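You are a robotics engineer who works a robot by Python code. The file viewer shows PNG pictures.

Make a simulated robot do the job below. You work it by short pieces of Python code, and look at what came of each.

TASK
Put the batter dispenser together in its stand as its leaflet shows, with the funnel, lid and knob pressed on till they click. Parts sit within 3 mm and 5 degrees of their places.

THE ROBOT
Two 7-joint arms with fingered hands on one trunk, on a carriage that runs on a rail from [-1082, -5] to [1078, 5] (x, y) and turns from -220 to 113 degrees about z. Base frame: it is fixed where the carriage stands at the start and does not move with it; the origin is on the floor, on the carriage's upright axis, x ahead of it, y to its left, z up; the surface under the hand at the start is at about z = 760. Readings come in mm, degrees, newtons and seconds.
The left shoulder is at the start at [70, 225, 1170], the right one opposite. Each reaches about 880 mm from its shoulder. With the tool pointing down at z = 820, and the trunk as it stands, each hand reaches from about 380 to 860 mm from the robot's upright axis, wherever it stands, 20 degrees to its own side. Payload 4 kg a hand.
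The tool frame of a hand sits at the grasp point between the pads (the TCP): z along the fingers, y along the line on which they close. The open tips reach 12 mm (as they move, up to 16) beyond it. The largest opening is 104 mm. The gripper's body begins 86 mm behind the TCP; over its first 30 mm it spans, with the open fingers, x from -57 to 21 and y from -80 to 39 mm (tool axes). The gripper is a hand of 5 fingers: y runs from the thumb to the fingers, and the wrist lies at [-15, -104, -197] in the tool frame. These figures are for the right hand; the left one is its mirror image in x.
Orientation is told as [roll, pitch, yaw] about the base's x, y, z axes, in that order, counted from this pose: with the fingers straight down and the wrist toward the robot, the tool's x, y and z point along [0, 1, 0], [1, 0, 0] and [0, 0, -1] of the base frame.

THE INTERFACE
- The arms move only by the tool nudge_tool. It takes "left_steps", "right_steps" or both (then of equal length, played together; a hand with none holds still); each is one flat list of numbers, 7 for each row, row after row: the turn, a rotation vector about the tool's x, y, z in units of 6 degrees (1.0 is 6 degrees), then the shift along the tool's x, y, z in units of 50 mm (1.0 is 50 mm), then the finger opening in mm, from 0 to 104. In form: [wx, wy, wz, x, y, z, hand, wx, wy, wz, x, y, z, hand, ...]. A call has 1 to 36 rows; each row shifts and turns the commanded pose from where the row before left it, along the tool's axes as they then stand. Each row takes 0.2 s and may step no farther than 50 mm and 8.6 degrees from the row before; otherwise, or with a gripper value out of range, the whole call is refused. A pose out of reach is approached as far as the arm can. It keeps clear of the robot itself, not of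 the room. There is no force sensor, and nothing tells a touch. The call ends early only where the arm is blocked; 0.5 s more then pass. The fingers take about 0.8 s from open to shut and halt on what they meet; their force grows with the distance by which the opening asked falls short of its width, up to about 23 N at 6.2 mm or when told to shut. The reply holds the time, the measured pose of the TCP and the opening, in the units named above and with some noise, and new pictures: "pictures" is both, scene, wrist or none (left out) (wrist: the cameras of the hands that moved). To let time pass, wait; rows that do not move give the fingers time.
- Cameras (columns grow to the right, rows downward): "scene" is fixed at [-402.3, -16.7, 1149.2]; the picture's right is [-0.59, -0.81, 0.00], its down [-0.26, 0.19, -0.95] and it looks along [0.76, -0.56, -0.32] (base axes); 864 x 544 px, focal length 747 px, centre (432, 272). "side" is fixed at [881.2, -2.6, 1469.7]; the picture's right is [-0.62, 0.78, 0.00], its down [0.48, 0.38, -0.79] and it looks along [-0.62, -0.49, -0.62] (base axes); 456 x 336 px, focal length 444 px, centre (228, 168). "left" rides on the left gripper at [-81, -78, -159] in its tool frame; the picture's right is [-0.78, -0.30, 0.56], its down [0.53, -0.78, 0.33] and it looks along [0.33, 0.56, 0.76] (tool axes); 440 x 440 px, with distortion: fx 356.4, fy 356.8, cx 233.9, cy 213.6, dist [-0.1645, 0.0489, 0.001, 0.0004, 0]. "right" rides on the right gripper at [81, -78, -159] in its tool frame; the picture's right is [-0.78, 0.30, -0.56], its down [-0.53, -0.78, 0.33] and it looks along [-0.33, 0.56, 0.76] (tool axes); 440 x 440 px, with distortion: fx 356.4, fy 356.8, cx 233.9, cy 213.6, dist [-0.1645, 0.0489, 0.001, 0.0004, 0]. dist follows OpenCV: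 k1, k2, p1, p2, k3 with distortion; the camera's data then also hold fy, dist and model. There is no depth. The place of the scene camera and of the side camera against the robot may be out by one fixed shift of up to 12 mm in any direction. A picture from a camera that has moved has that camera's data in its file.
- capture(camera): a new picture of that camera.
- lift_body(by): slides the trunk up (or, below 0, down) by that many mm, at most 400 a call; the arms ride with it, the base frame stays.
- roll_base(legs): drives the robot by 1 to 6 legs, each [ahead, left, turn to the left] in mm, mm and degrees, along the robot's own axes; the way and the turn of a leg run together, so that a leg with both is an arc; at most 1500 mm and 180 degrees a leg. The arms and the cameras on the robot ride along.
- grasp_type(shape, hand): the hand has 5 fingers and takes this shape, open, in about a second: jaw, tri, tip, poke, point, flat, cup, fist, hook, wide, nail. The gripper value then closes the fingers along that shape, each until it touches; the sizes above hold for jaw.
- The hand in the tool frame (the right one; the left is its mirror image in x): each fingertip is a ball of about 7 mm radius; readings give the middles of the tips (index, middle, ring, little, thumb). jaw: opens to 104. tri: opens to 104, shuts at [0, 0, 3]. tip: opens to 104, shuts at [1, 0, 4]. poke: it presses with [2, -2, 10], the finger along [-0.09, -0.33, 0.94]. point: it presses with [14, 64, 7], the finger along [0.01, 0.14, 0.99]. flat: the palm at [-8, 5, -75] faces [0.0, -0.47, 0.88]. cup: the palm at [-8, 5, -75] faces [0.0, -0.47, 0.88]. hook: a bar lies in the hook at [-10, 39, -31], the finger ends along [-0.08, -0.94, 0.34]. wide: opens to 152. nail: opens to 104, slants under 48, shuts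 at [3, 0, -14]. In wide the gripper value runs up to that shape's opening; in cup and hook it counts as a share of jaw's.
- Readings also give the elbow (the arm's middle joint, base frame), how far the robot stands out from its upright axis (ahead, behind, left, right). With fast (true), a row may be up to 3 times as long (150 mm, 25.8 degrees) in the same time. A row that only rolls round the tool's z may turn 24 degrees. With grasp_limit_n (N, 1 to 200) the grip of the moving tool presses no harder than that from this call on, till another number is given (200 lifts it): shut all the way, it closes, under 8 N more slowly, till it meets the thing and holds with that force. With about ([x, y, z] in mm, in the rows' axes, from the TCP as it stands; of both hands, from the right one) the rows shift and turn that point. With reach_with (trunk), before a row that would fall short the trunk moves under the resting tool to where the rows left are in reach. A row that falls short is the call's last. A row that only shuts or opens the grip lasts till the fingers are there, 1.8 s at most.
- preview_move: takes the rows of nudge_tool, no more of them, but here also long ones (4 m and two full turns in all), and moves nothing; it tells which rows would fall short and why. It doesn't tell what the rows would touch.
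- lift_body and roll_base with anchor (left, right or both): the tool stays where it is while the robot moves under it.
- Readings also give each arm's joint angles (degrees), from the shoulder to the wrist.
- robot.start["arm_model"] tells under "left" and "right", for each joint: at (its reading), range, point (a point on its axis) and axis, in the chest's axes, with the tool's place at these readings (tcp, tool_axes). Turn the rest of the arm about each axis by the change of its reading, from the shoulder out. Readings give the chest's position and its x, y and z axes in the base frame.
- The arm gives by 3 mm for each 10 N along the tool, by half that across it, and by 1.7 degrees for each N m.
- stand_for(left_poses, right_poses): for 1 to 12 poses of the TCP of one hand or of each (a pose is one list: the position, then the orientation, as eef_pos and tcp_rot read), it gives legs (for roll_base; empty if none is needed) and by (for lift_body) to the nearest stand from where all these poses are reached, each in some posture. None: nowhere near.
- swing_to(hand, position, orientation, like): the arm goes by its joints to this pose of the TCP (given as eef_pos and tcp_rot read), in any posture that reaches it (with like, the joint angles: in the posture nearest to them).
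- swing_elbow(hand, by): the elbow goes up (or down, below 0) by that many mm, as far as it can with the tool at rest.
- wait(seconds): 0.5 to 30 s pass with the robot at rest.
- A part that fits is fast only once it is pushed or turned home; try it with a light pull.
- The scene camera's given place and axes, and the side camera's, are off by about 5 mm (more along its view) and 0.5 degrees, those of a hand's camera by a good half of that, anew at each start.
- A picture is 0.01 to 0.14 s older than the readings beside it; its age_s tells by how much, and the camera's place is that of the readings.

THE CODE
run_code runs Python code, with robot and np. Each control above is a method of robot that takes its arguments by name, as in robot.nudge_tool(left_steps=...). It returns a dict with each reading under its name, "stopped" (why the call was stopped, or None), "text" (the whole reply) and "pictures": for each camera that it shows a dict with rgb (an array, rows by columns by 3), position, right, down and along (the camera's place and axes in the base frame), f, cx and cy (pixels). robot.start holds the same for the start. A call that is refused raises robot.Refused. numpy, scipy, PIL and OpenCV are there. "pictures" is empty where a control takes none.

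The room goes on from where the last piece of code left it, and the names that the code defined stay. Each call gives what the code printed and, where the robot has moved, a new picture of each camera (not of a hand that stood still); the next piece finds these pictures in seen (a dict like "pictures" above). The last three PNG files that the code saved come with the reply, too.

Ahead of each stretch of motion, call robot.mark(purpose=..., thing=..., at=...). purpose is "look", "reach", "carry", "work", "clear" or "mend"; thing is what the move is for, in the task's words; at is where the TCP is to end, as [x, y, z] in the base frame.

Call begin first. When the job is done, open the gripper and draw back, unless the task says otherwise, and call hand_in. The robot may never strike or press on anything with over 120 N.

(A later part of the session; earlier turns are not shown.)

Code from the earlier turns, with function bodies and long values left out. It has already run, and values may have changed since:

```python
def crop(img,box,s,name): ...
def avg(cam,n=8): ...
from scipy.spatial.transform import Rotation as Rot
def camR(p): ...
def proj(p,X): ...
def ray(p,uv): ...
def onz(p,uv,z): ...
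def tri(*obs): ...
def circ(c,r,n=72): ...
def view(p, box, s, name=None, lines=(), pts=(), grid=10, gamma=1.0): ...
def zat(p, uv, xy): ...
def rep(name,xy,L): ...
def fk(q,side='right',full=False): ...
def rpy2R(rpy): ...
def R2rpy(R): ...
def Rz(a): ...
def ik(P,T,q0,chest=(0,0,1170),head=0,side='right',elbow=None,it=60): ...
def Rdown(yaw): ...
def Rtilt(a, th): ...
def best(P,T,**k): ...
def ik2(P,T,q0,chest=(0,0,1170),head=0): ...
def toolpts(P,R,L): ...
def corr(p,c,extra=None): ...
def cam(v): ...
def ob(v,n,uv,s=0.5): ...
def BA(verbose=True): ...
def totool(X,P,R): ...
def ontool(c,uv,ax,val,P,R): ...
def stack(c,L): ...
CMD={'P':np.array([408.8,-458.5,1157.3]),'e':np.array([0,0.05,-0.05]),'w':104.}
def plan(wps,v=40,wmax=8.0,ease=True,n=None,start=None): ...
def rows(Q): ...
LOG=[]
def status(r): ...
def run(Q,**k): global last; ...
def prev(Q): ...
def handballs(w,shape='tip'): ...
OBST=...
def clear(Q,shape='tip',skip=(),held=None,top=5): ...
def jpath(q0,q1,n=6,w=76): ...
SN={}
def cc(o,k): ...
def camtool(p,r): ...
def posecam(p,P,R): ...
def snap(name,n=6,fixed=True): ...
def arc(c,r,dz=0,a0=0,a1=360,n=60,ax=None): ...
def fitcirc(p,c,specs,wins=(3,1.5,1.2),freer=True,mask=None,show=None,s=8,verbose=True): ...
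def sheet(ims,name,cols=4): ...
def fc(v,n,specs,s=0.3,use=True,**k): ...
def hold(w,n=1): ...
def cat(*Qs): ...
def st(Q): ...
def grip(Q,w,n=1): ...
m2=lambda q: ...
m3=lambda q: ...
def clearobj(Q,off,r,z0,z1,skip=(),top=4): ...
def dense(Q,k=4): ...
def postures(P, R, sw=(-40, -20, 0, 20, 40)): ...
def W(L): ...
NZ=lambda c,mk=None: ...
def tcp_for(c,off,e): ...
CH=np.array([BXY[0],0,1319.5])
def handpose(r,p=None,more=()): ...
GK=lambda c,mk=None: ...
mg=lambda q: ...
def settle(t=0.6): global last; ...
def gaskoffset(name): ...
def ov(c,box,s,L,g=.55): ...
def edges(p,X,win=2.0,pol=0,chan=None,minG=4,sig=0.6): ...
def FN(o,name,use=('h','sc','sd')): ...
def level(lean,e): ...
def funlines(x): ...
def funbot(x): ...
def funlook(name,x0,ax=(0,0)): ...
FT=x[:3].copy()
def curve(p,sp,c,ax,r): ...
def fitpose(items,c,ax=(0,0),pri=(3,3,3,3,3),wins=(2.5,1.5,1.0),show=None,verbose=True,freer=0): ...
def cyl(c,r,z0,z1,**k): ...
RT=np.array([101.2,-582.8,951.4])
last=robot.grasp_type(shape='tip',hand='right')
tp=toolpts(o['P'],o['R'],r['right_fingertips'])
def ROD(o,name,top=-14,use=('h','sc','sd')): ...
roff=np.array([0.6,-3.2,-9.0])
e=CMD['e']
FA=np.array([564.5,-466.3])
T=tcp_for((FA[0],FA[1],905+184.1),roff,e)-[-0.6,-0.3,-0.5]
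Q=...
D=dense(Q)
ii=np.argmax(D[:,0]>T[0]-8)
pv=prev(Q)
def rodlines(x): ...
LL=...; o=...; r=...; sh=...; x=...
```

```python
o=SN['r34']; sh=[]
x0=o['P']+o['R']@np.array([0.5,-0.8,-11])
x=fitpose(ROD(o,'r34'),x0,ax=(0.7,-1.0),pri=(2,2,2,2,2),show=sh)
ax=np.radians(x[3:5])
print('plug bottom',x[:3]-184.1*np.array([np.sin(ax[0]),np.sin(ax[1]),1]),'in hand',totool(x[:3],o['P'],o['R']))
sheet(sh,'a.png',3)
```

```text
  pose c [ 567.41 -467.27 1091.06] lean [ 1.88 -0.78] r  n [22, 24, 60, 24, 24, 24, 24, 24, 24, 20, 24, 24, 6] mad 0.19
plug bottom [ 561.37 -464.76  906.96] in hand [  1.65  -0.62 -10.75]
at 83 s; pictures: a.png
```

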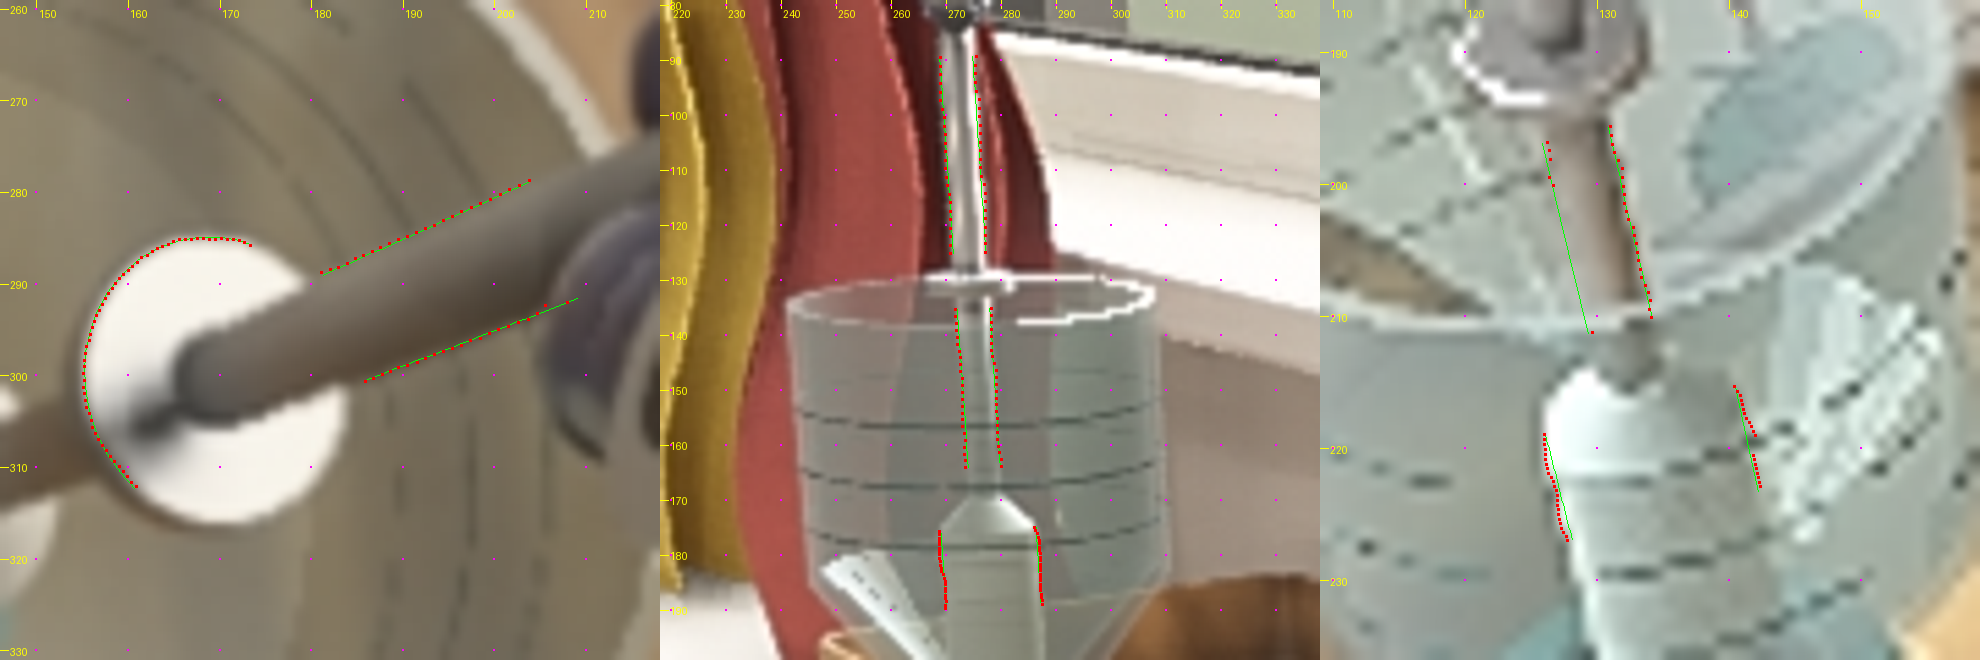

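```python
roff=totool(x[:3],o['P'],o['R'])
e=level(x[3:5],CMD['e']); print(e)
top=np.array([564.5,-466.4,1085.0])
P=tcp_for(top,roff,e)+np.array([0.45,0.4,0.3]); print(P)
Q=plan([(P,e,0)],v=4,wmax=1.0); pv=prev(Q)
assert 'every row' in pv['text']
robot.mark(purpose='carry',thing='plunger',at=[float(P[0]),float(P[1]),1033.0])
run(Q)
o=snap('r35'); sh=[]
x=fitpose(ROD(o,'r35'),o['P']+o['R']@roff,ax=(0,0),pri=(2,2,2,2,2),show=sh)
ax=np.radians(x[3:5])
print('plug bottom',x[:3]-184.1*np.array([np.sin(ax[0]),np.sin(ax[1]),1]),'in hand',totool(x[:3],o['P'],o['R']))
sheet(sh,'a.png',3)
```

```text
[  0.44  -1.99 -35.01]
[ 564.87 -467.85 1074.57]
5 rows: every row is in reach
right fingertips at the last pose, as now bent (base frame): [[570.0, -471.0, 1070.0], [556.0, -474.0, 1133.0], [545.0, -485.0, 1140.0], [537.0, -495.0, 1145.0], [556.0, -462.0, 1072.0]]
t 84.6 stopped None pos [564.3, -468.3, 1074.1] rot [0.1, -1.7, -34.9] err [-0.57 -0.45 -0.47] w 5.1 q [-58.9, 139.8, 20.9, 76.3, 83.4, -34.6, 78.2] chest [-111.2, -1.7, 1319.2]
   tips [[1.3, 5.4, 4.3], [-8.9, -2.0, -59.0], [-25.3, -4.5, -65.9], [-37.0, -5.1, -71.3], [0.3, -11.4, 1.6]]
r35 hand [ 564.67 -468.02 1074.6 ] [  0.12  -1.72 -34.85] minus cmd [-0.19 -0.17  0.04]
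  pose c [ 565.4  -466.57 1084.91] lean [1.25 0.13] r  n [22, 23, 60, 23, 24, 23, 22, 24, 24, 24, 24, 23, 20] mad 0.19
plug bottom [ 561.39 -467.    900.81] in hand [  1.62   0.08 -10.3 ]
at 85 s; pictures: scene, right, side, a.png
```

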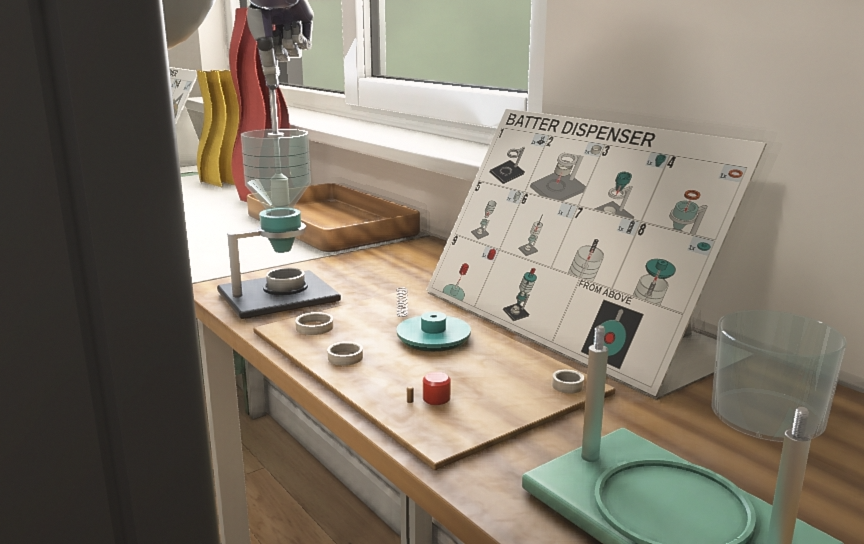

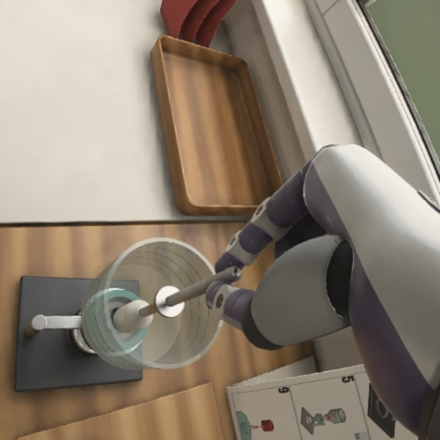

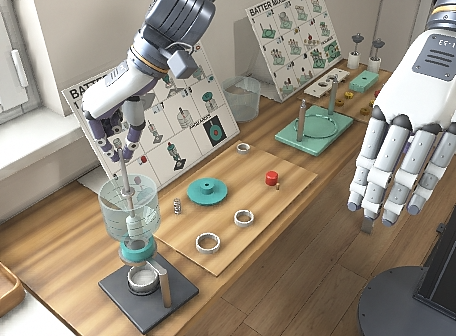

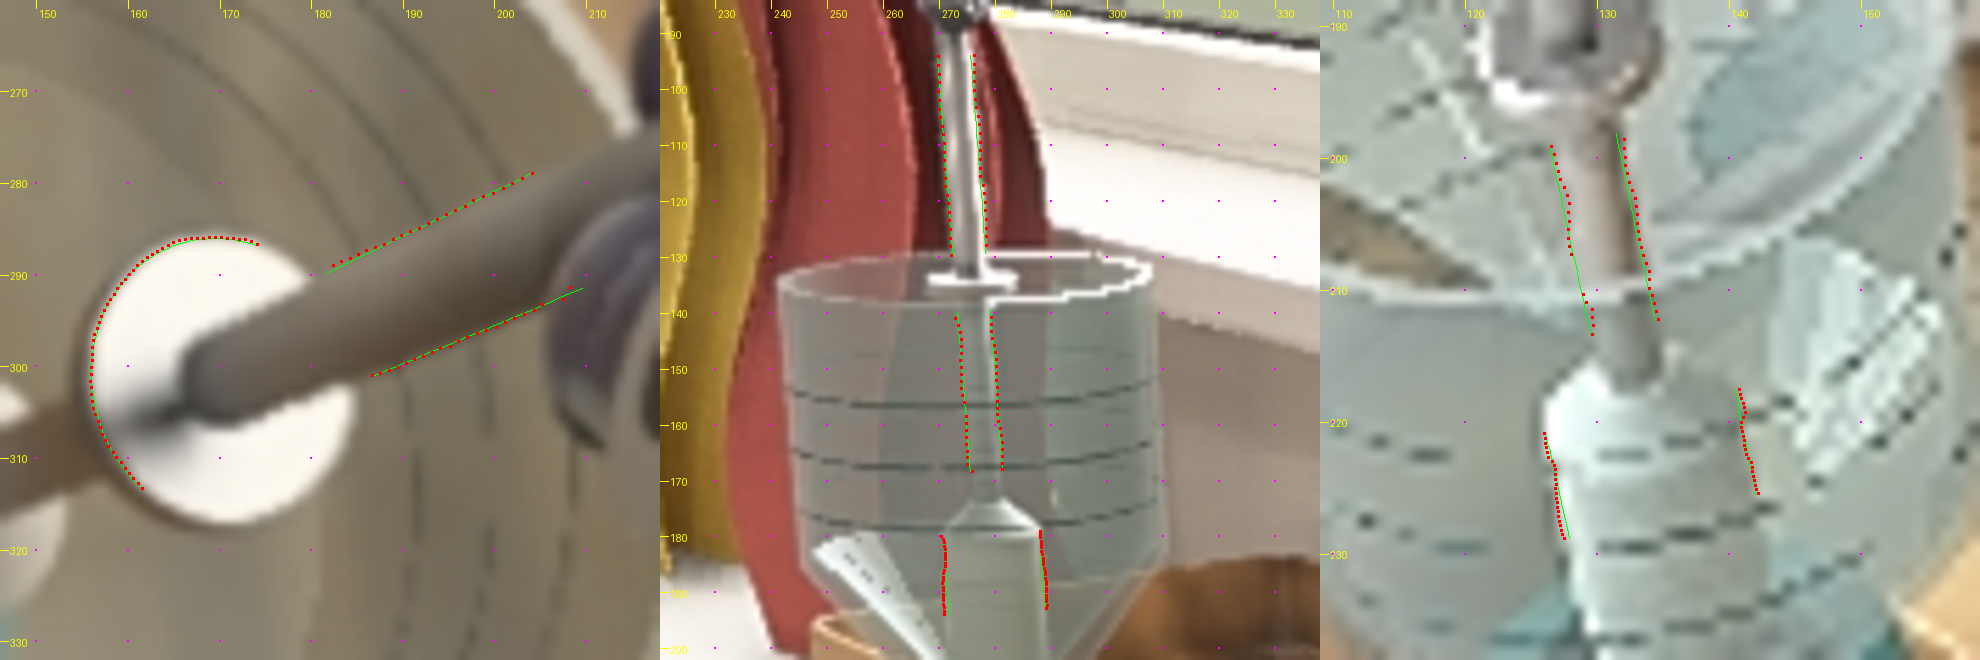

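```python
c=cam('r35')
NA_=np.array([564.4,-466.7])
LL=[(L,(255,255,0)) for L in stack(NA_,[(28.8,888.6),(21.7,888.6),(13.3,897)])]+[(L,(0,255,255)) for L in stack(FT,[(46,1000.9)])]+rodlines(x)
sheet([view(c,(75,265,195,360),8,None,lines=LL,gamma=0.8),view(c,(75,265,195,360),8,None,gamma=0.8)],'a.png',2)
sheet([view(cc(o,'scene'),(245,155,315,240),11,None,lines=LL),view(cc(o,'side'),(105,200,170,270),13,None,lines=LL)],'b.png',2)
```

```text
at 85 s; pictures: a.png, b.png
```

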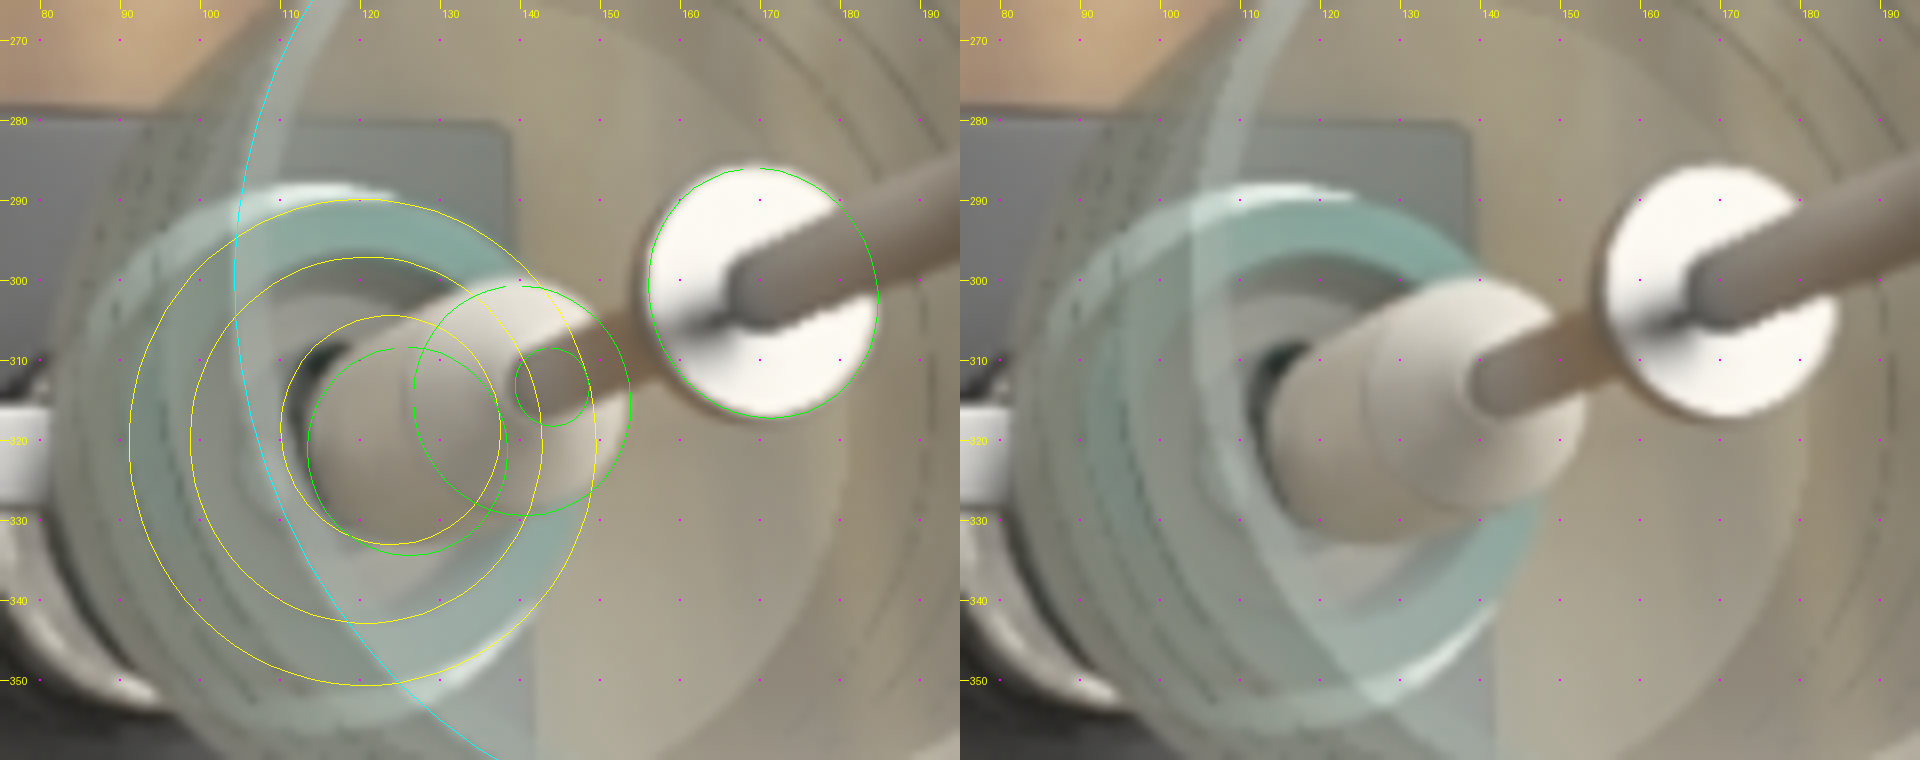

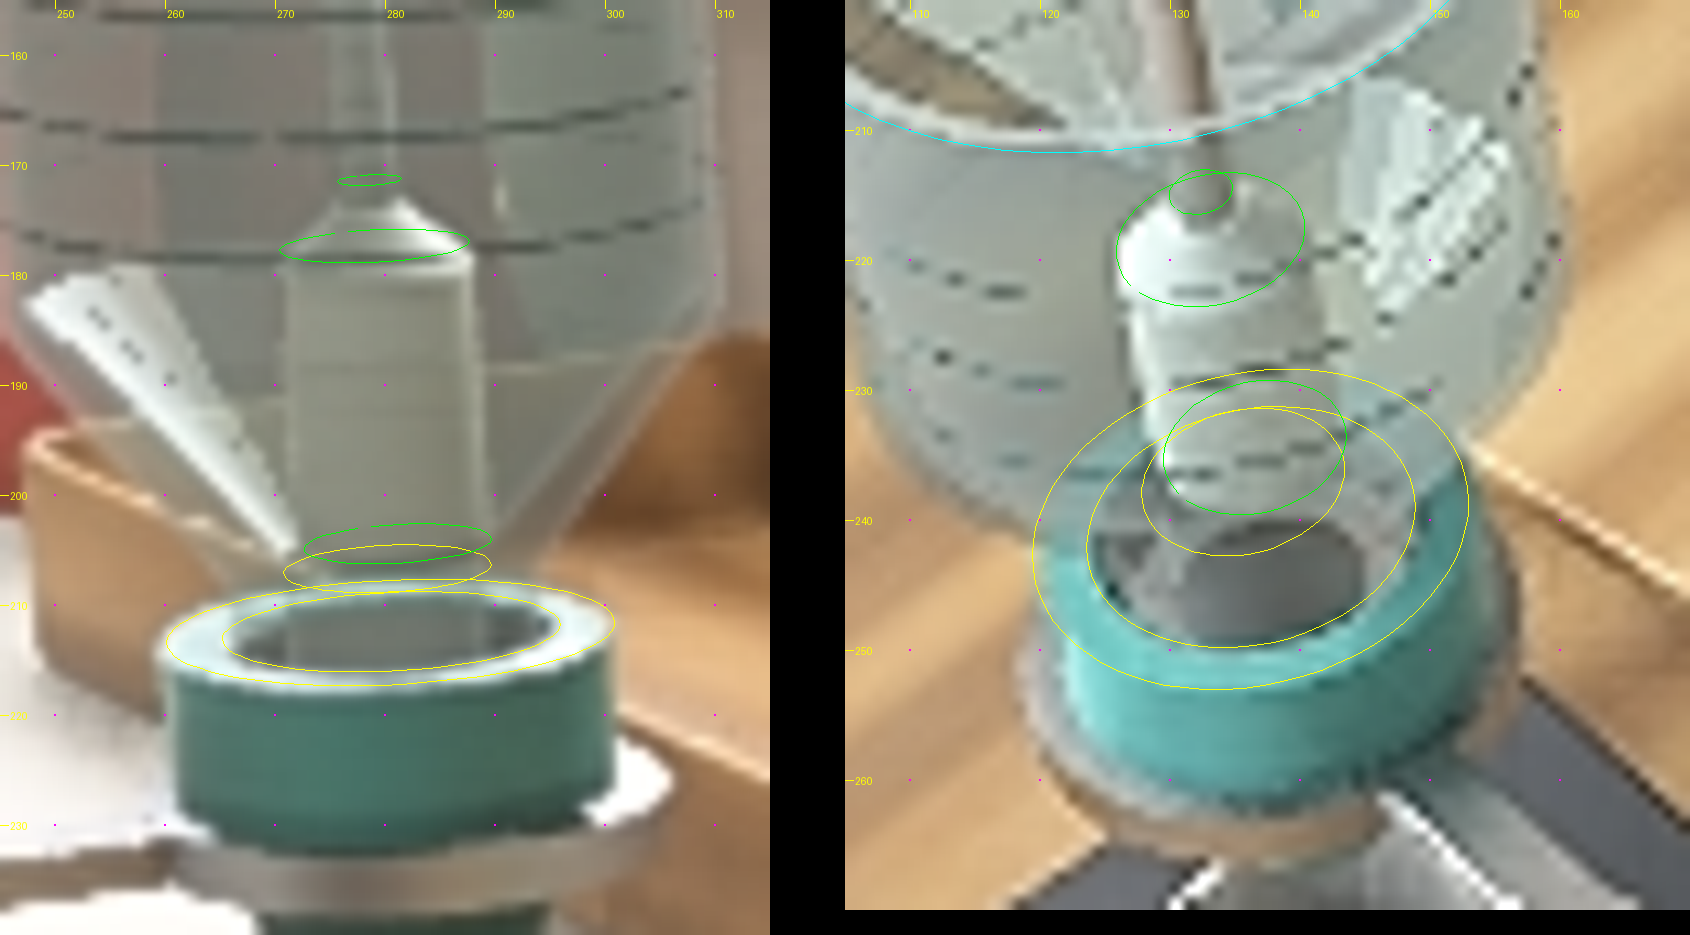

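```python
e=level((0.6,0.0),CMD['e']); P0=CMD['P']+np.array([-0.3,0,0])
Q=cat(W([(P0+[0,0,-1.5],e,0),(P0+[0,0,-4.5],e,0),(P0+[0,0,-9],e,0),(P0+[0,0,-16],e,0),(P0+[0,0,-24],e,0),(P0+[0,0,-31],e,0),(P0+[0,0,-35],e,0)]))
pv=prev(Q); assert 'every row' in pv['text']
run(Q)
o=snap('r36'); sh=[]
def ROD2(o,name):
    c=cam(name); csc=cc(o,'scene'); csd=cc(o,'side'); L=[]
    L+=cyl(c,4,-62,-32,minG=2)+[(c,dict(r=11,dz=-83.3,a=(-25,130),minG=2))]
    L+=cyl(csc,4,-42,-26,minG=2)+cyl(csc,4,-78,-58,minG=2)+cyl(csc,4,-130,-92,minG=2)
    return L
x=fitpose(ROD2(o,'r36'),o['P']+o['R']@np.array([1.6,0,-10.3]),ax=(0,0),pri=(2,2,2,2,2),show=sh)
ax=np.radians(x[3:5])
print('plug bottom',x[:3]-184.1*np.array([np.sin(ax[0]),np.sin(ax[1]),1]),'in hand',totool(x[:3],o['P'],o['R']))
LL=[(L,(255,255,0)) for L in stack(NA_,[(28.8,888.6),(21.7,888.6),(13.3,897)])]+[(L,(0,255,255)) for L in stack(FT,[(46,1000.9)])]+rodlines(x)
c=cam('r36')
sheet([view(c,(85,240,255,370),5.5,None,lines=LL,gamma=0.8),view(cc(o,'scene'),(225,90,335,260),5.5,None,lines=LL)],'a.png',2)
```

```text
7 rows: every row is in reach
right fingertips at the last pose, as now bent (base frame): [[570.0, -471.0, 1035.0], [555.0, -474.0, 1098.0], [544.0, -486.0, 1104.0], [536.0, -495.0, 1109.0], [555.0, -462.0, 1036.0]]
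t 86.3 stopped None pos [563.6, -468.2, 1039.5] rot [0.5, -2.2, -34.8] err [-0.97 -0.35 -0.07] w 5.1 q [-63.1, 140.4, 20.4, 75.7, 78.1, -31.4, 84.9] chest [-111.2, -1.9, 1319.2]
   tips [[1.3, 5.4, 4.3], [-8.9, -2.0, -59.0], [-25.3, -4.5, -65.9], [-37.0, -5.1, -71.3], [0.3, -11.4, 1.6]]
r36 hand [ 564.13 -467.85 1039.78] [  0.58  -2.19 -34.85] minus cmd [-0.44  0.    0.21]
  pose c [ 564.51 -466.31 1050.34] lean [ 0.46 -0.18] r  n [22, 11, 60, 24, 24, 24, 24, 21, 20] mad 0.12
plug bottom [ 563.04 -465.75  866.24] in hand [  1.58  -0.16 -10.56]
at 86 s; pictures: scene, right, side, a.png
```

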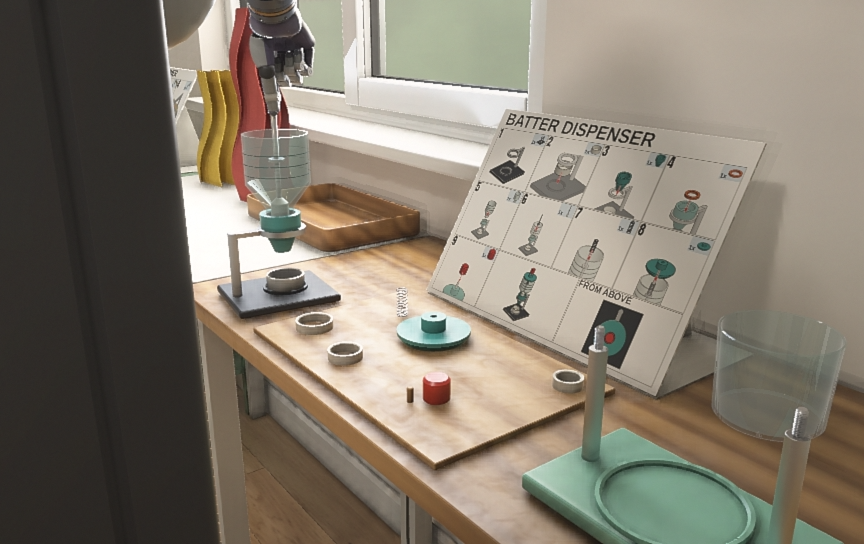

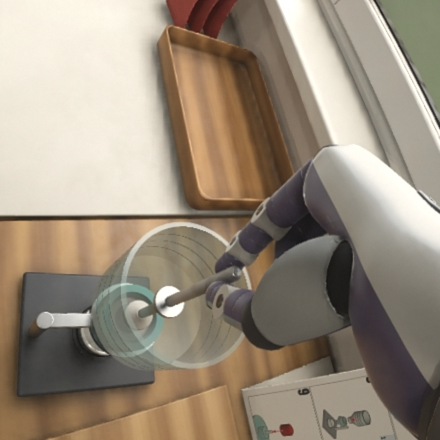

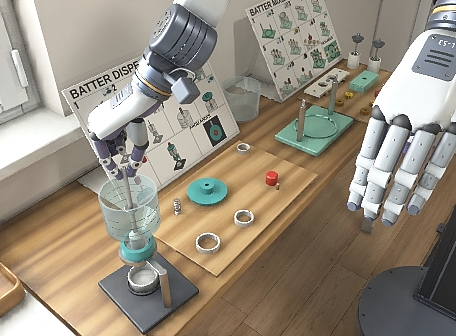

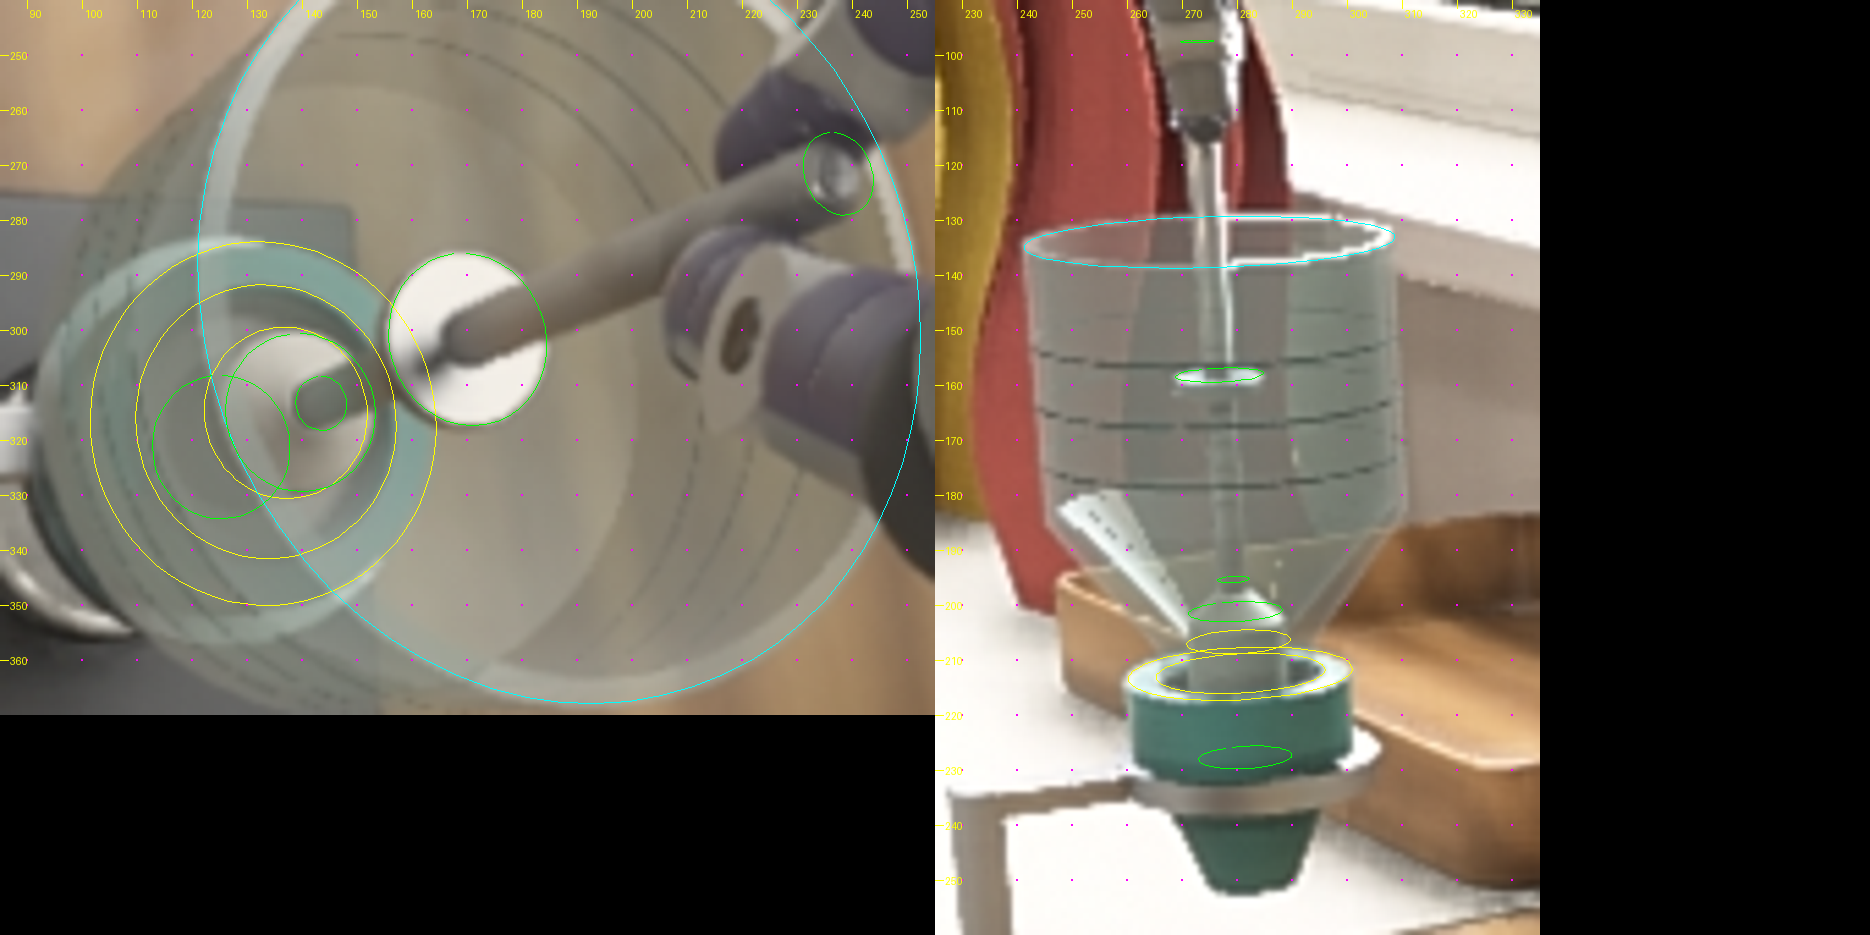

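```python
e=CMD['e'].copy(); P0=CMD['P']+np.array([0.2,0,0])
Q=W([(P0+[0,0,-2],e,0),(P0+[0,0,-5],e,0),(P0+[0,0,-7.5],e,0),(P0+[0,0,-9],e,0)])
run(Q)
def rodlook(name):
    global o,x
    o=snap(name)
    x=fitpose(ROD2(o,name),o['P']+o['R']@np.array([1.6,0,-10.6]),ax=(0,0),pri=(2,2,2,2,2))
    ax=np.radians(x[3:5])
    print('plug bottom',x[:3]-184.1*np.array([np.sin(ax[0]),np.sin(ax[1]),1]),'in hand',totool(x[:3],o['P'],o['R']))
    LL=[(L,(255,255,0)) for L in stack(NA_,[(28.8,888.6),(21.7,888.6),(13.3,897)])]+[(L,(0,255,255)) for L in stack(FT,[(46,1000.9)])]+rodlines(x)
    c=cam(name)
    sheet([view(c,(85,240,255,370),5.5,None,lines=LL,gamma=0.8),view(cc(o,'scene'),(225,90,335,260),5.5,None,lines=LL)],'a.png',2)
rodlook('r37')
```

```text
t 87.3 stopped None pos [564.9, -468.3, 1032.9] rot [0.5, -2.3, -34.8] err [ 0.13 -0.45  2.33] w 5.1 q [-64.2, 140.6, 20.5, 75.2, 77.3, -31.0, 85.9] chest [-111.9, -0.8, 1319.7]
   tips [[1.3, 5.4, 4.3], [-8.9, -2.0, -59.0], [-25.3, -4.5, -65.9], [-37.0, -5.1, -71.3], [0.3, -11.4, 1.6]]
r37 hand [ 564.64 -468.14 1033.22] [  0.54  -2.25 -34.9 ] minus cmd [-0.12 -0.29  2.66]
  pose c [ 565.11 -466.17 1045.97] lean [ 0.7 -0.2] r  n [22, 13, 60, 21, 24, 24, 24, 22, 19] mad 0.14
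plug bottom [ 562.85 -465.51  861.87] in hand [  2.01  -0.25 -12.74]
at 87 s; pictures: scene, right, side, a.png
```

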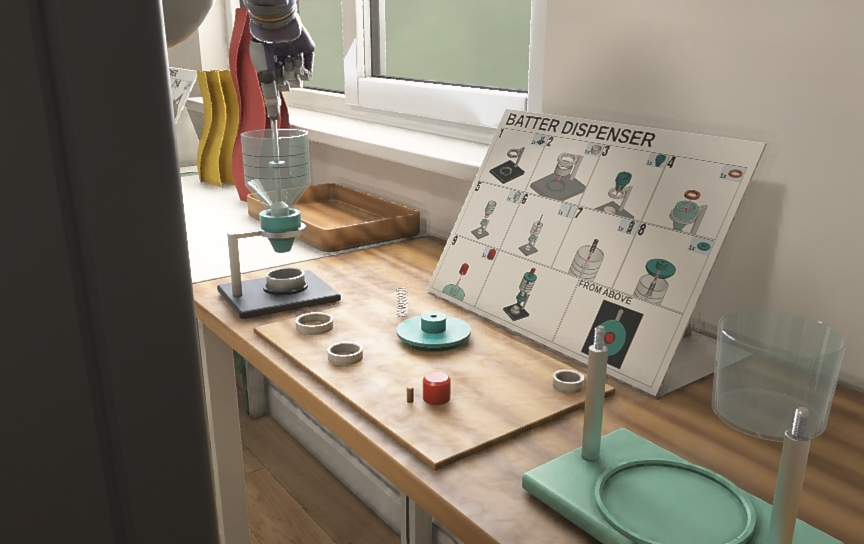

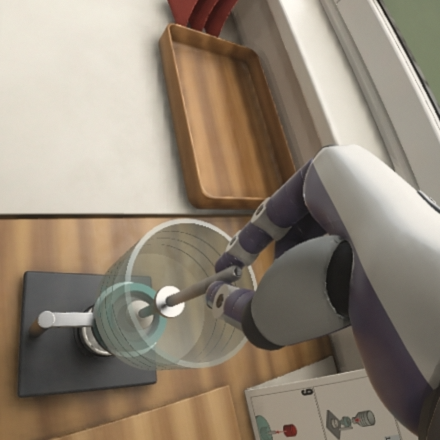

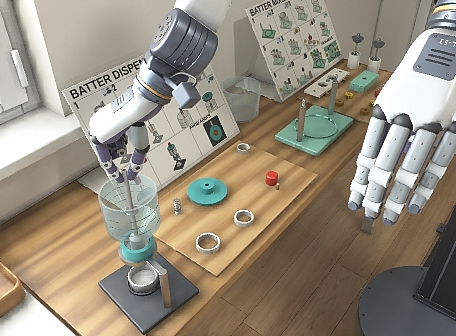

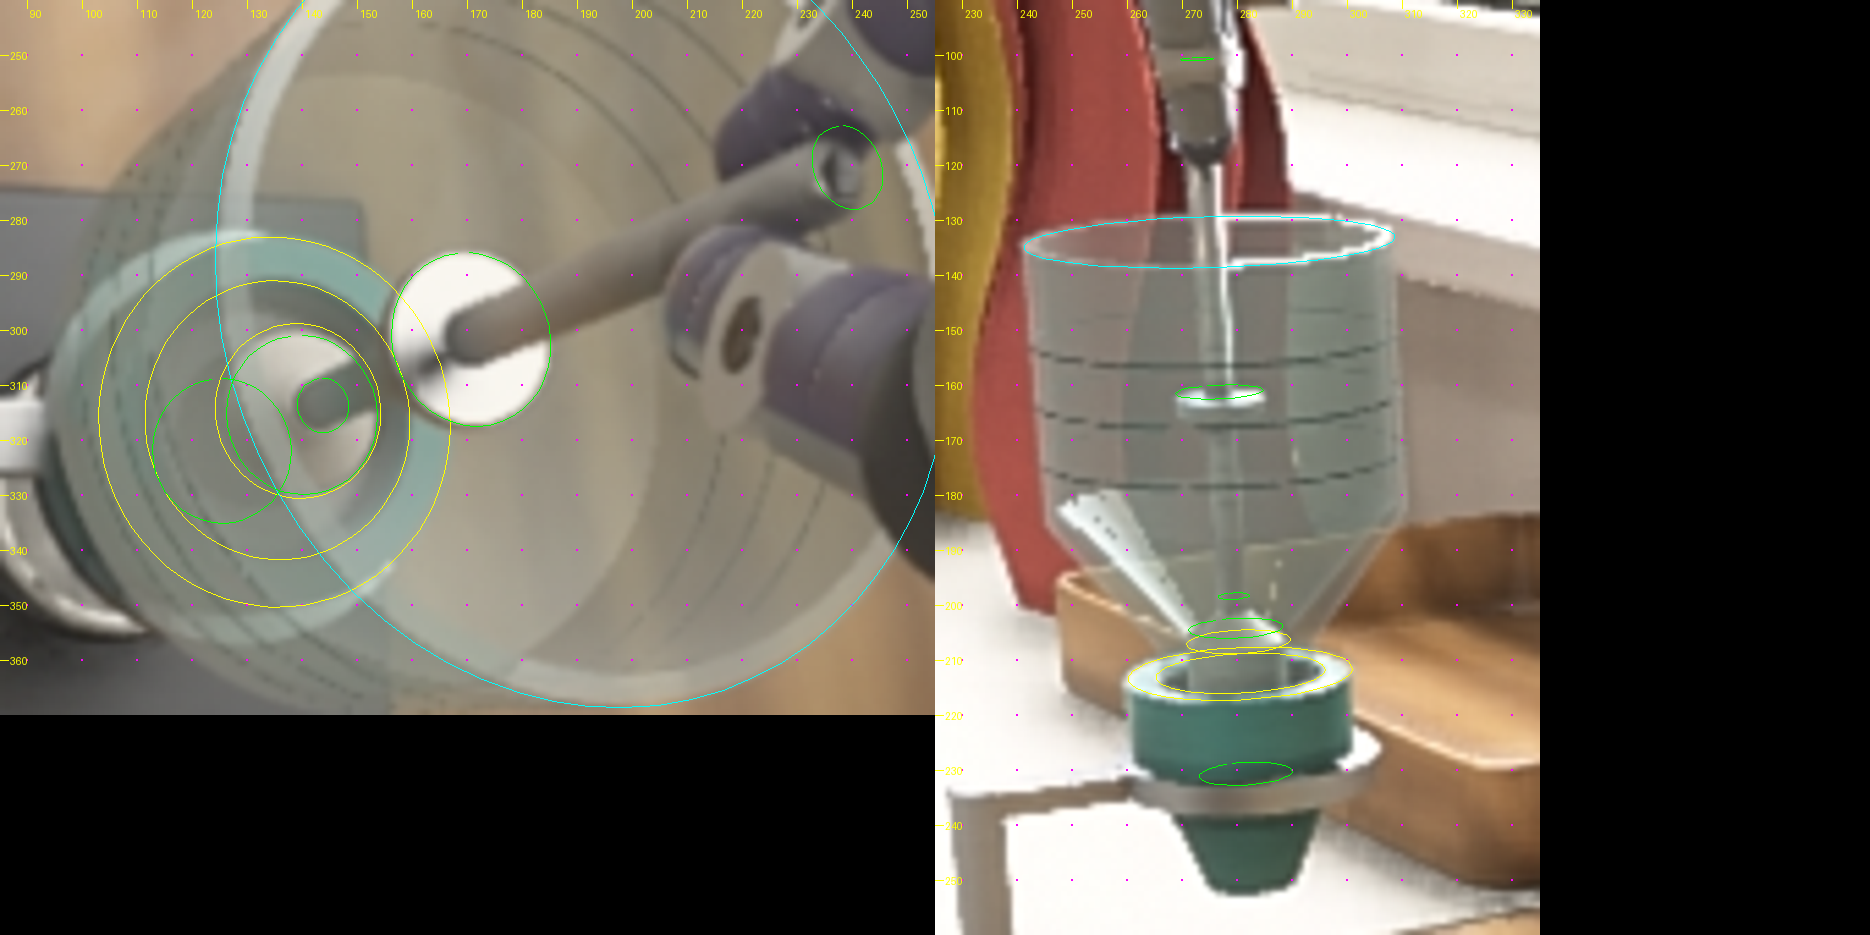

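```python
OBST['rod']=(564.6,-466.3,4,900,1045)
def tilted(yaw,phi): return R2rpy(rpy2R((0,0,yaw))@Rot.from_euler('y',phi,degrees=True).as_matrix())
eS=tilted(-35,15); print(eS, rpy2R(eS).T@np.array([0,0,1.]))
SP=np.array([382.05,-552.4,805.3])
soff=np.array([0.7,-0.7,3.3])
Pg=tcp_for(SP+[0,0,-7.5],soff,eS); print(Pg)
P0=CMD['P'].copy(); e0=CMD['e'].copy()
Qr=W([(P0+[0,0,2.3],e0,14),(P0+[0,0,2.6],e0,26),(P0+[0,0,8],e0,30)])
st=dict(P=Qr[-1][:3],e=e0,w=30.)
Qm=plan([(P0+[0,0,32],e0,32),(P0+[-22,-10,50],e0,34),((470,-520,1040),(e0+eS)/2,34),((395,-548,920),eS,34),(Pg+[0,0,32],eS,34)],v=42,start=st)
Q=cat(Qr,Qm); pv=prev(Q); clear(dense(Q),'tip'); clear(dense(Q)[16:],'tip')
print(np.round(Q,1))
# check the later spring poses too
Q2=cat(Q,W([(Pg,eS,34),(Pg+[0,0,60],eS,34),((470,-520,1040),eS,34),((564,-466,1100),eS,34),((564,-466,996),eS,34)])); prev(Q2)
clear(W([(Pg,eS,34)]),'tip')
clear(W([(tcp_for((564.6,-466.3,992.5),soff,eS),eS,14)]),'tip')
```

```text
[ 15.   0. -35.] [ 0.26  0.   -0.97]
[ 381.75 -554.06  800.81]
15 rows: right hand would fall short: row 13, 14, 15 (row 13: joint 1 at its end (1 is at the shoulder); short by 26.0 mm and 0.0 degrees; another posture of the arm reaches the last pose; with reach_with the robot looks for a place from which the rows are in reach)
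right fingertips at the last pose, as now bent (base frame): [[387.0, -556.0, 829.0], [366.0, -573.0, 887.0], [354.0, -586.0, 890.0], [346.0, -596.0, 892.0], [372.0, -548.0, 831.0]]
clear [('rod', (-4.9, 0)), ('funnel', (16.3, 0)), ('spring', (17.6, 59)), ('lid', (42.7, 59)), ('boss', (51.0, 59))]
clear [('rod', (11.9, 0)), ('spring', (17.6, 43)), ('funnel', (42.4, 0)), ('lid', (42.7, 43)), ('boss', (51.0, 43))]
[[ 564.8 -467.9 1032.9    0.8   -2.5  -35.    14. ]
 [ 564.8 -467.9 1033.2    0.8   -2.5  -35.    26. ]
 [ 564.8 -467.9 1038.6    0.8   -2.5  -35.    30. ]
 [ 564.8 -467.9 1051.9    0.8   -2.5  -35.    31.1]
 [ 554.7 -472.3 1075.8    0.8   -2.5  -35.    33.4]
 [ 522.5 -489.2 1075.9    1.8   -2.3  -35.    34. ]
 [ 493.6 -507.1 1059.1    5.1   -1.7  -35.    34. ]
 [ 466.5 -521.5 1036.8    8.2   -1.2  -35.    34. ]
 [ 441.8 -531.3 1009.7   10.8   -0.7  -35.    34. ]
 [ 420.6 -538.8  979.1   13.    -0.3  -35.    34. ]
 [ 403.6 -544.7  945.6   14.6   -0.1  -35.    34. ]
 [ 392.5 -549.1  909.6   15.     0.   -35.    34. ]
 [ 385.1 -552.3  872.5   15.     0.   -35.    34. ]
 [ 382.2 -553.7  846.1   15.     0.   -35.    34. ]
 [ 381.7 -554.1  832.8   15.     0.   -35.    34. ]]
20 rows: right hand would fall short: row 13, 14, 15, 16, 17, 18, 19, 20 (row 13: joint 1 at its end (1 is at the shoulder); short by 26.0 mm and 0.0 degrees; another posture of the arm reaches the last pose; with reach_with the robot looks for a place from which the rows are in reach)
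right fingertips at the last pose, as now bent (base frame): [[569.0, -468.0, 992.0], [548.0, -485.0, 1050.0], [537.0, -498.0, 1053.0], [528.0, -508.0, 1055.0], [555.0, -460.0, 994.0]]
clear [('spring', (7.1, 0)), ('lid', (16.8, 0)), ('table', (27.5, 0)), ('boss', (39.2, 0)), ('leaflet', (47.4, 0))]
clear [('funnel', (-18.8, 0)), ('rod', (0.8, 0)), ('fneck', (52.2, 0)), ('nozzle', (94.2, 0)), ('sring', (115.2, 0))]
at 87 s; pictures: scene, side
```

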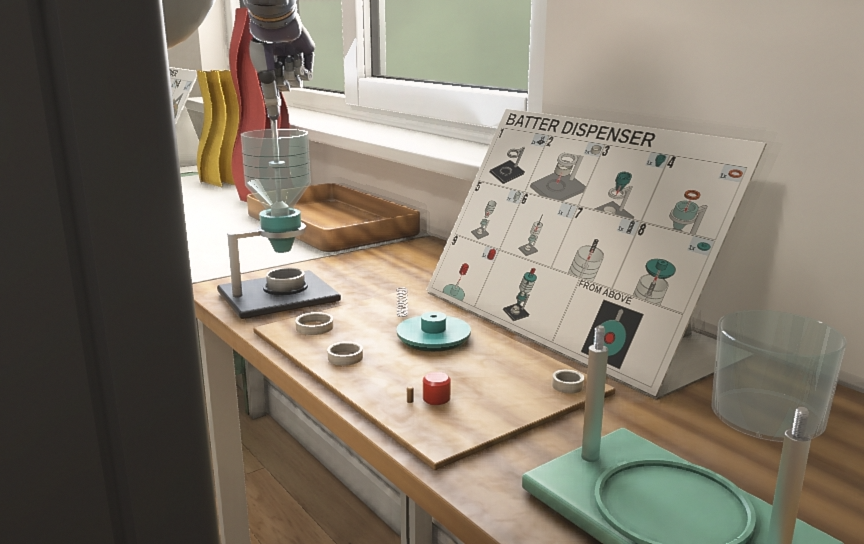

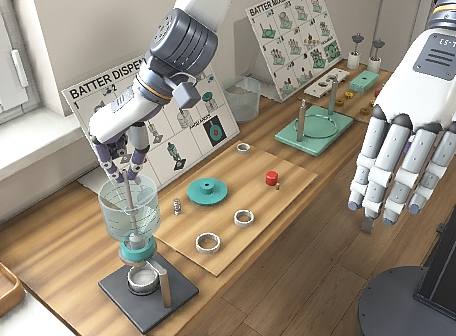

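```python
for c_,r_ in LOG[-24:]:
    print(np.round(c_['P']),np.round(c_['e']),np.round(r_['right_joint angles']).astype(int), np.round(r_['right_elbow']))
print(CH, last['trunk travel left (down, up)'])
def post2(P,e,sw=(-60,-45,-30,-15,0,15,30,45)):
    print(np.round(P),e)
    for s,q in zip(sw,postures(np.array(P,float),rpy2R(e),sw)): print('   ',s,q)
post2((564,-468,1075),(0,0,-35))
post2((564,-468,1090),eS)
post2((564,-468,996),eS)
post2(Pg,eS)
post2((294,-541,792),(0,0,-35))
post2((163,-448,785),(0,0,-35))
```

```text
[ 562. -467.  890.] [  0.   0. -35.] [ 44  42 -46  60  28 -57  52] [ 154. -443. 1142.]
[ 564. -468.  885.] [  0.   0. -35.] [ 44  41 -46  58  28 -56  52] [ 155. -439. 1141.]
[ 564. -468.  885.] [  0.   0. -35.] [ 44  41 -46  58  28 -56  52] [ 155. -439. 1141.]
[ 535. -458.  930.] [  0.   0. -35.] [ 42  48 -44  74  30 -64  56] [ 131. -468. 1153.]
[ 367. -396.  912.] [  0.   0. -35.] [ 19  67 -44 113  22 -71  84] [  19. -534. 1185.]
[ 368. -396.  888.] [  0.   0. -35.] [ 17  64 -45 110  19 -69  84] [  22. -526. 1168.]
[ 368. -396.  913.] [  0.   0. -35.] [ 18  66 -44 113  22 -72  84] [  20. -533. 1181.]
[ 564. -465. 1018.] [  2.  -2. -35.] [ 49  49 -41  75  33 -71  51] [ 148. -473. 1178.]
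[ 565. -462. 1011.] [  2.  -2. -35.] [ 49  48 -41  75  32 -70  52] [ 146. -471. 1173.]
[ 564. -463. 1001.] [  2.  -2. -35.] [ 48  48 -41  74  32 -69  52] [ 146. -472. 1171.]
[ 564. -464.  993.] [  2.  -2. -35.] [ 48  48 -41  73  32 -68  52] [ 145. -468. 1168.]
[ 564. -464.  990.] [  2.  -2. -35.] [ 48  48 -41  73  32 -68  52] [ 144. -467. 1169.]
[ 564. -464. 1002.] [  2.  -2. -35.] [ 49  48 -42  74  32 -69  52] [ 148. -471. 1174.]
[ 564. -464.  996.] [  2.  -2. -35.] [ 49  48 -42  73  32 -68  52] [ 146. -469. 1175.]
[ 564. -464.  996.] [  2.  -2. -35.] [ 48  48 -42  73  32 -68  52] [ 145. -470. 1171.]
[ 540. -475. 1040.] [  0.   0. -35.] [ 50  53 -40  80  36 -76  50] [ 135. -488. 1190.]
[ 102. -583.  972.] [  0.   0. -35.] [  50  124 -107  124    1  -21  108] [-179. -521. 1431.]
[ 102. -584.  944.] [  0.   0. -35.] [  55  121 -113  121   -2  -22  109] [-176. -526. 1406.]
[ 102. -584.  944.] [  0.   0. -35.] [  55  121 -113  121   -2  -22  109] [-176. -526. 1406.]
[ 102. -584.  974.] [  0.   0. -35.] [  49  124 -106  124    2  -21  107] [-177. -515. 1430.]
[ 567. -468. 1081.] [  0.   0. -35.] [-60 140  23  74  88 -36  72] [ 196. -440. 1438.]
[ 565. -468. 1075.] [  0.  -2. -35.] [-59 140  21  76  83 -35  78] [ 194. -439. 1439.]
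[ 565. -468. 1040.] [  1.  -2. -35.] [-63 140  20  76  78 -31  85] [ 204. -438. 1420.]
[ 565. -468. 1031.] [  1.  -2. -35.] [-64 141  20  75  77 -31  86] [ 209. -437. 1418.]
[-110.3    0.  1319.5] [-814.0, 126.0]
[ 564 -468 1075] (0, 0, -35)
    -60 [-134  146  168   75  196   86 -149]
    -45 [-130  137  154   75  207   83 -140]
    -30 [-123  130  137   75  217   78 -132]
    -15 [-111  125  115   75  227   72 -125]
    0 [ -95  123   90   75  236   64 -118]
    15 [ -80  125   65   75  245   56 -113]
    30 [ -68  130   44   75  255   47 -109]
    45 [ -61  137   26   75  264   38 -106]
[ 564 -468 1090] [ 15.   0. -35.]
    -60 [-138  141  174   78  209   80 -144]
    -45 [-135  133  160   78  219   75 -136]
    -30 [-128  125  142   78  228   68 -129]
    -15 [-114  119  119   78  236   61 -122]
    0 [ -95  116   90   78  245   52 -116]
    15 [ -76  119   61   78  253   43 -112]
    30 [ 118   55 -142   78  262   34 -108]
    45 [ -55  133   20   78  -88   24 -107]
[ 564 -468  996] [ 15.   0. -35.]
    -60 [  35   38   -9   73  209   68 -143]
    -45 [  38   46  -23   73  217   63 -135]
    -30 [  45   53  -41   73  225   57 -127]
    -15 [  57   59  -63   73  232   50 -119]
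    0 [  74   61  -90   73  239   42 -112]
    15 [  91   59 -117   73  245   34 -105]
    30 [-77 127  41  73 251  25 -98]
    45 [-70 134  23  73 256  17 -91]
[ 382. -554.  801.] [ 15.   0. -35.]
    -60 [ 176  135 -179   74  223   36 -150]
    -45 [ 177  126  168   74  225   30 -138]
    -30 [-177  118  151   74  223   23 -123]
    -15 [  17   69  -54   74  215   17 -102]
    0 [ 42  72 -90  74 196  13 -70]
    15 [-113  111   54   74  166   13  -27]
    30 [-99 118  29  74 146  17   6]
    45 [-93 126  12  74 137  23  28]
[ 294 -541  792] (0, 0, -35)
    -60 [ 160  137 -173   92  199   46 -136]
    -45 [ -20   54   -4   92  198   43 -121]
    -30 [ 164  116  162   92  196   39 -104]
    -15 [ -2  73 -42  92 192  37 -87]
    0 [ 36  77 -90  92 187  35 -68]
    15 [  74   73 -138   92  181   34  -49]
    30 [-92 116  18  92 175  34 -29]
    45 [  92   54 -176   92  169   36  -10]
[ 163 -448  785] (0, 0, -35)
    -60 [ 134  141 -173  114  178   45 -114]
    -45 [-47  51  -1 114 173  46 -96]
    -30 [-45  63 -12 114 169  48 -79]
    -15 [-32  74 -32 114 166  51 -62]
    0 [ 18  81 -90 114 164  55 -47]
    15 [  68   74 -148  114  164   58  -32]
    30 [  81   63 -168  114  164   62  -18]
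    45 [  83   51 -179  114  166   65   -4]
at 87 s; pictures: none, as the robot has not moved
```

```python
import io, contextlib
def tryp(wps,v=42):
    Qm=plan(wps,v=v,start=st); Q=cat(Qr,Qm); r=robot.preview_move(right_steps=rows(Q)); return Q,r['text'].split('\n')[0][:170]
base=[(P0+[0,0,32],e0,32),(P0+[-22,-10,50],e0,34)]
for via in [[((380,-550,1060),eS,34)],[((330,-550,1040),eS,34),((350,-552,930),eS,34)],[((300,-540,1020),eS,34),((330,-548,910),eS,34)],
            [((340,-500,1000),eS,34)],[((280,-480,1000),eS,34),((330,-530,890),eS,34)],
            [((340,-520,1020),(0,0,-35),34)],[((300,-500,980),(0,0,-35),34)],[((400,-500,1020),(10,0,-70),34)],[((400,-500,1020),(20,0,0),34)]]:
    Q,t=tryp(base+via+[(Pg+[0,0,32],eS,34)]); print([v[0] for v in via],len(Q),t)
# linear joint swing
qa=np.array([-60,140,22,75,84,-35,78.]); 
for qb in ([17,69,-54,76,35,-17,78.],[0,62,-29,76,43,-23,57.]):
    qb=np.array(qb)
    for t in np.linspace(0,1,9):
        p,T=fk(qa*(1-t)+qb*t); print(round(t,2),np.round(p+CH),np.round(R2rpy(T)))
    print()
```

```text
[(380, -550, 1060)] 17 every row is in reach
[(330, -550, 1040), (350, -552, 930)] 17 every row is in reach
[(300, -540, 1020), (330, -548, 910)] 18 every row is in reach
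[(340, -500, 1000)] 17 every row is in reach
[(280, -480, 1000), (330, -530, 890)] 19 every row is in reach
[(340, -520, 1020)] 17 every row is in reach
[(300, -500, 980)] 18 every row is in reach
[(400, -500, 1020)] 17 right hand would fall short: row 15, 16, 17 (row 15: joint 1, 7 at its end (1 is at the shoulder); short by 34.0 mm and 8.0 degrees; another posture of the arm reaches th
[(400, -500, 1020)] 17 right hand would fall short: row 14, 15, 16, 17 (row 14: joint 1, 5 at its end (1 is at the shoulder); short by 29.0 mm and 6.0 degrees; another posture of the arm reache
0.0 [ 570. -466. 1074.] [  1.  -2. -35.]
0.12 [ 533. -588. 1114.] [ -0.  -8. -42.]
0.25 [ 475. -683. 1124.] [ -0. -11. -47.]
0.38 [ 412. -745. 1103.] [  1. -12. -51.]
0.5 [ 359. -771. 1053.] [  2. -10. -54.]
0.62 [ 329. -760.  985.] [  5.  -7. -53.]
0.75 [ 325. -715.  912.] [  8.  -4. -50.]
0.88 [ 347. -639.  849.] [ 12.  -1. -43.]
1.0 [ 386. -538.  806.] [ 16.  -0. -33.]

0.0 [ 570. -466. 1074.] [  1.  -2. -35.]
0.12 [ 533. -575. 1101.] [ -0.  -6. -40.]
0.25 [ 480. -661. 1103.] [ -0.  -8. -44.]
0.38 [ 422. -718. 1078.] [  0.  -8. -48.]
0.5 [ 371. -744. 1030.] [  1.  -7. -49.]
0.62 [ 336. -737.  967.] [  3.  -4. -49.]
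0.75 [ 322. -698.  897.] [  6.  -1. -46.]
0.88 [ 332. -630.  833.] [ 10.   1. -41.]
1.0 [ 362. -536.  785.] [ 15.   2. -33.]
at 87 s; pictures: scene, side
```

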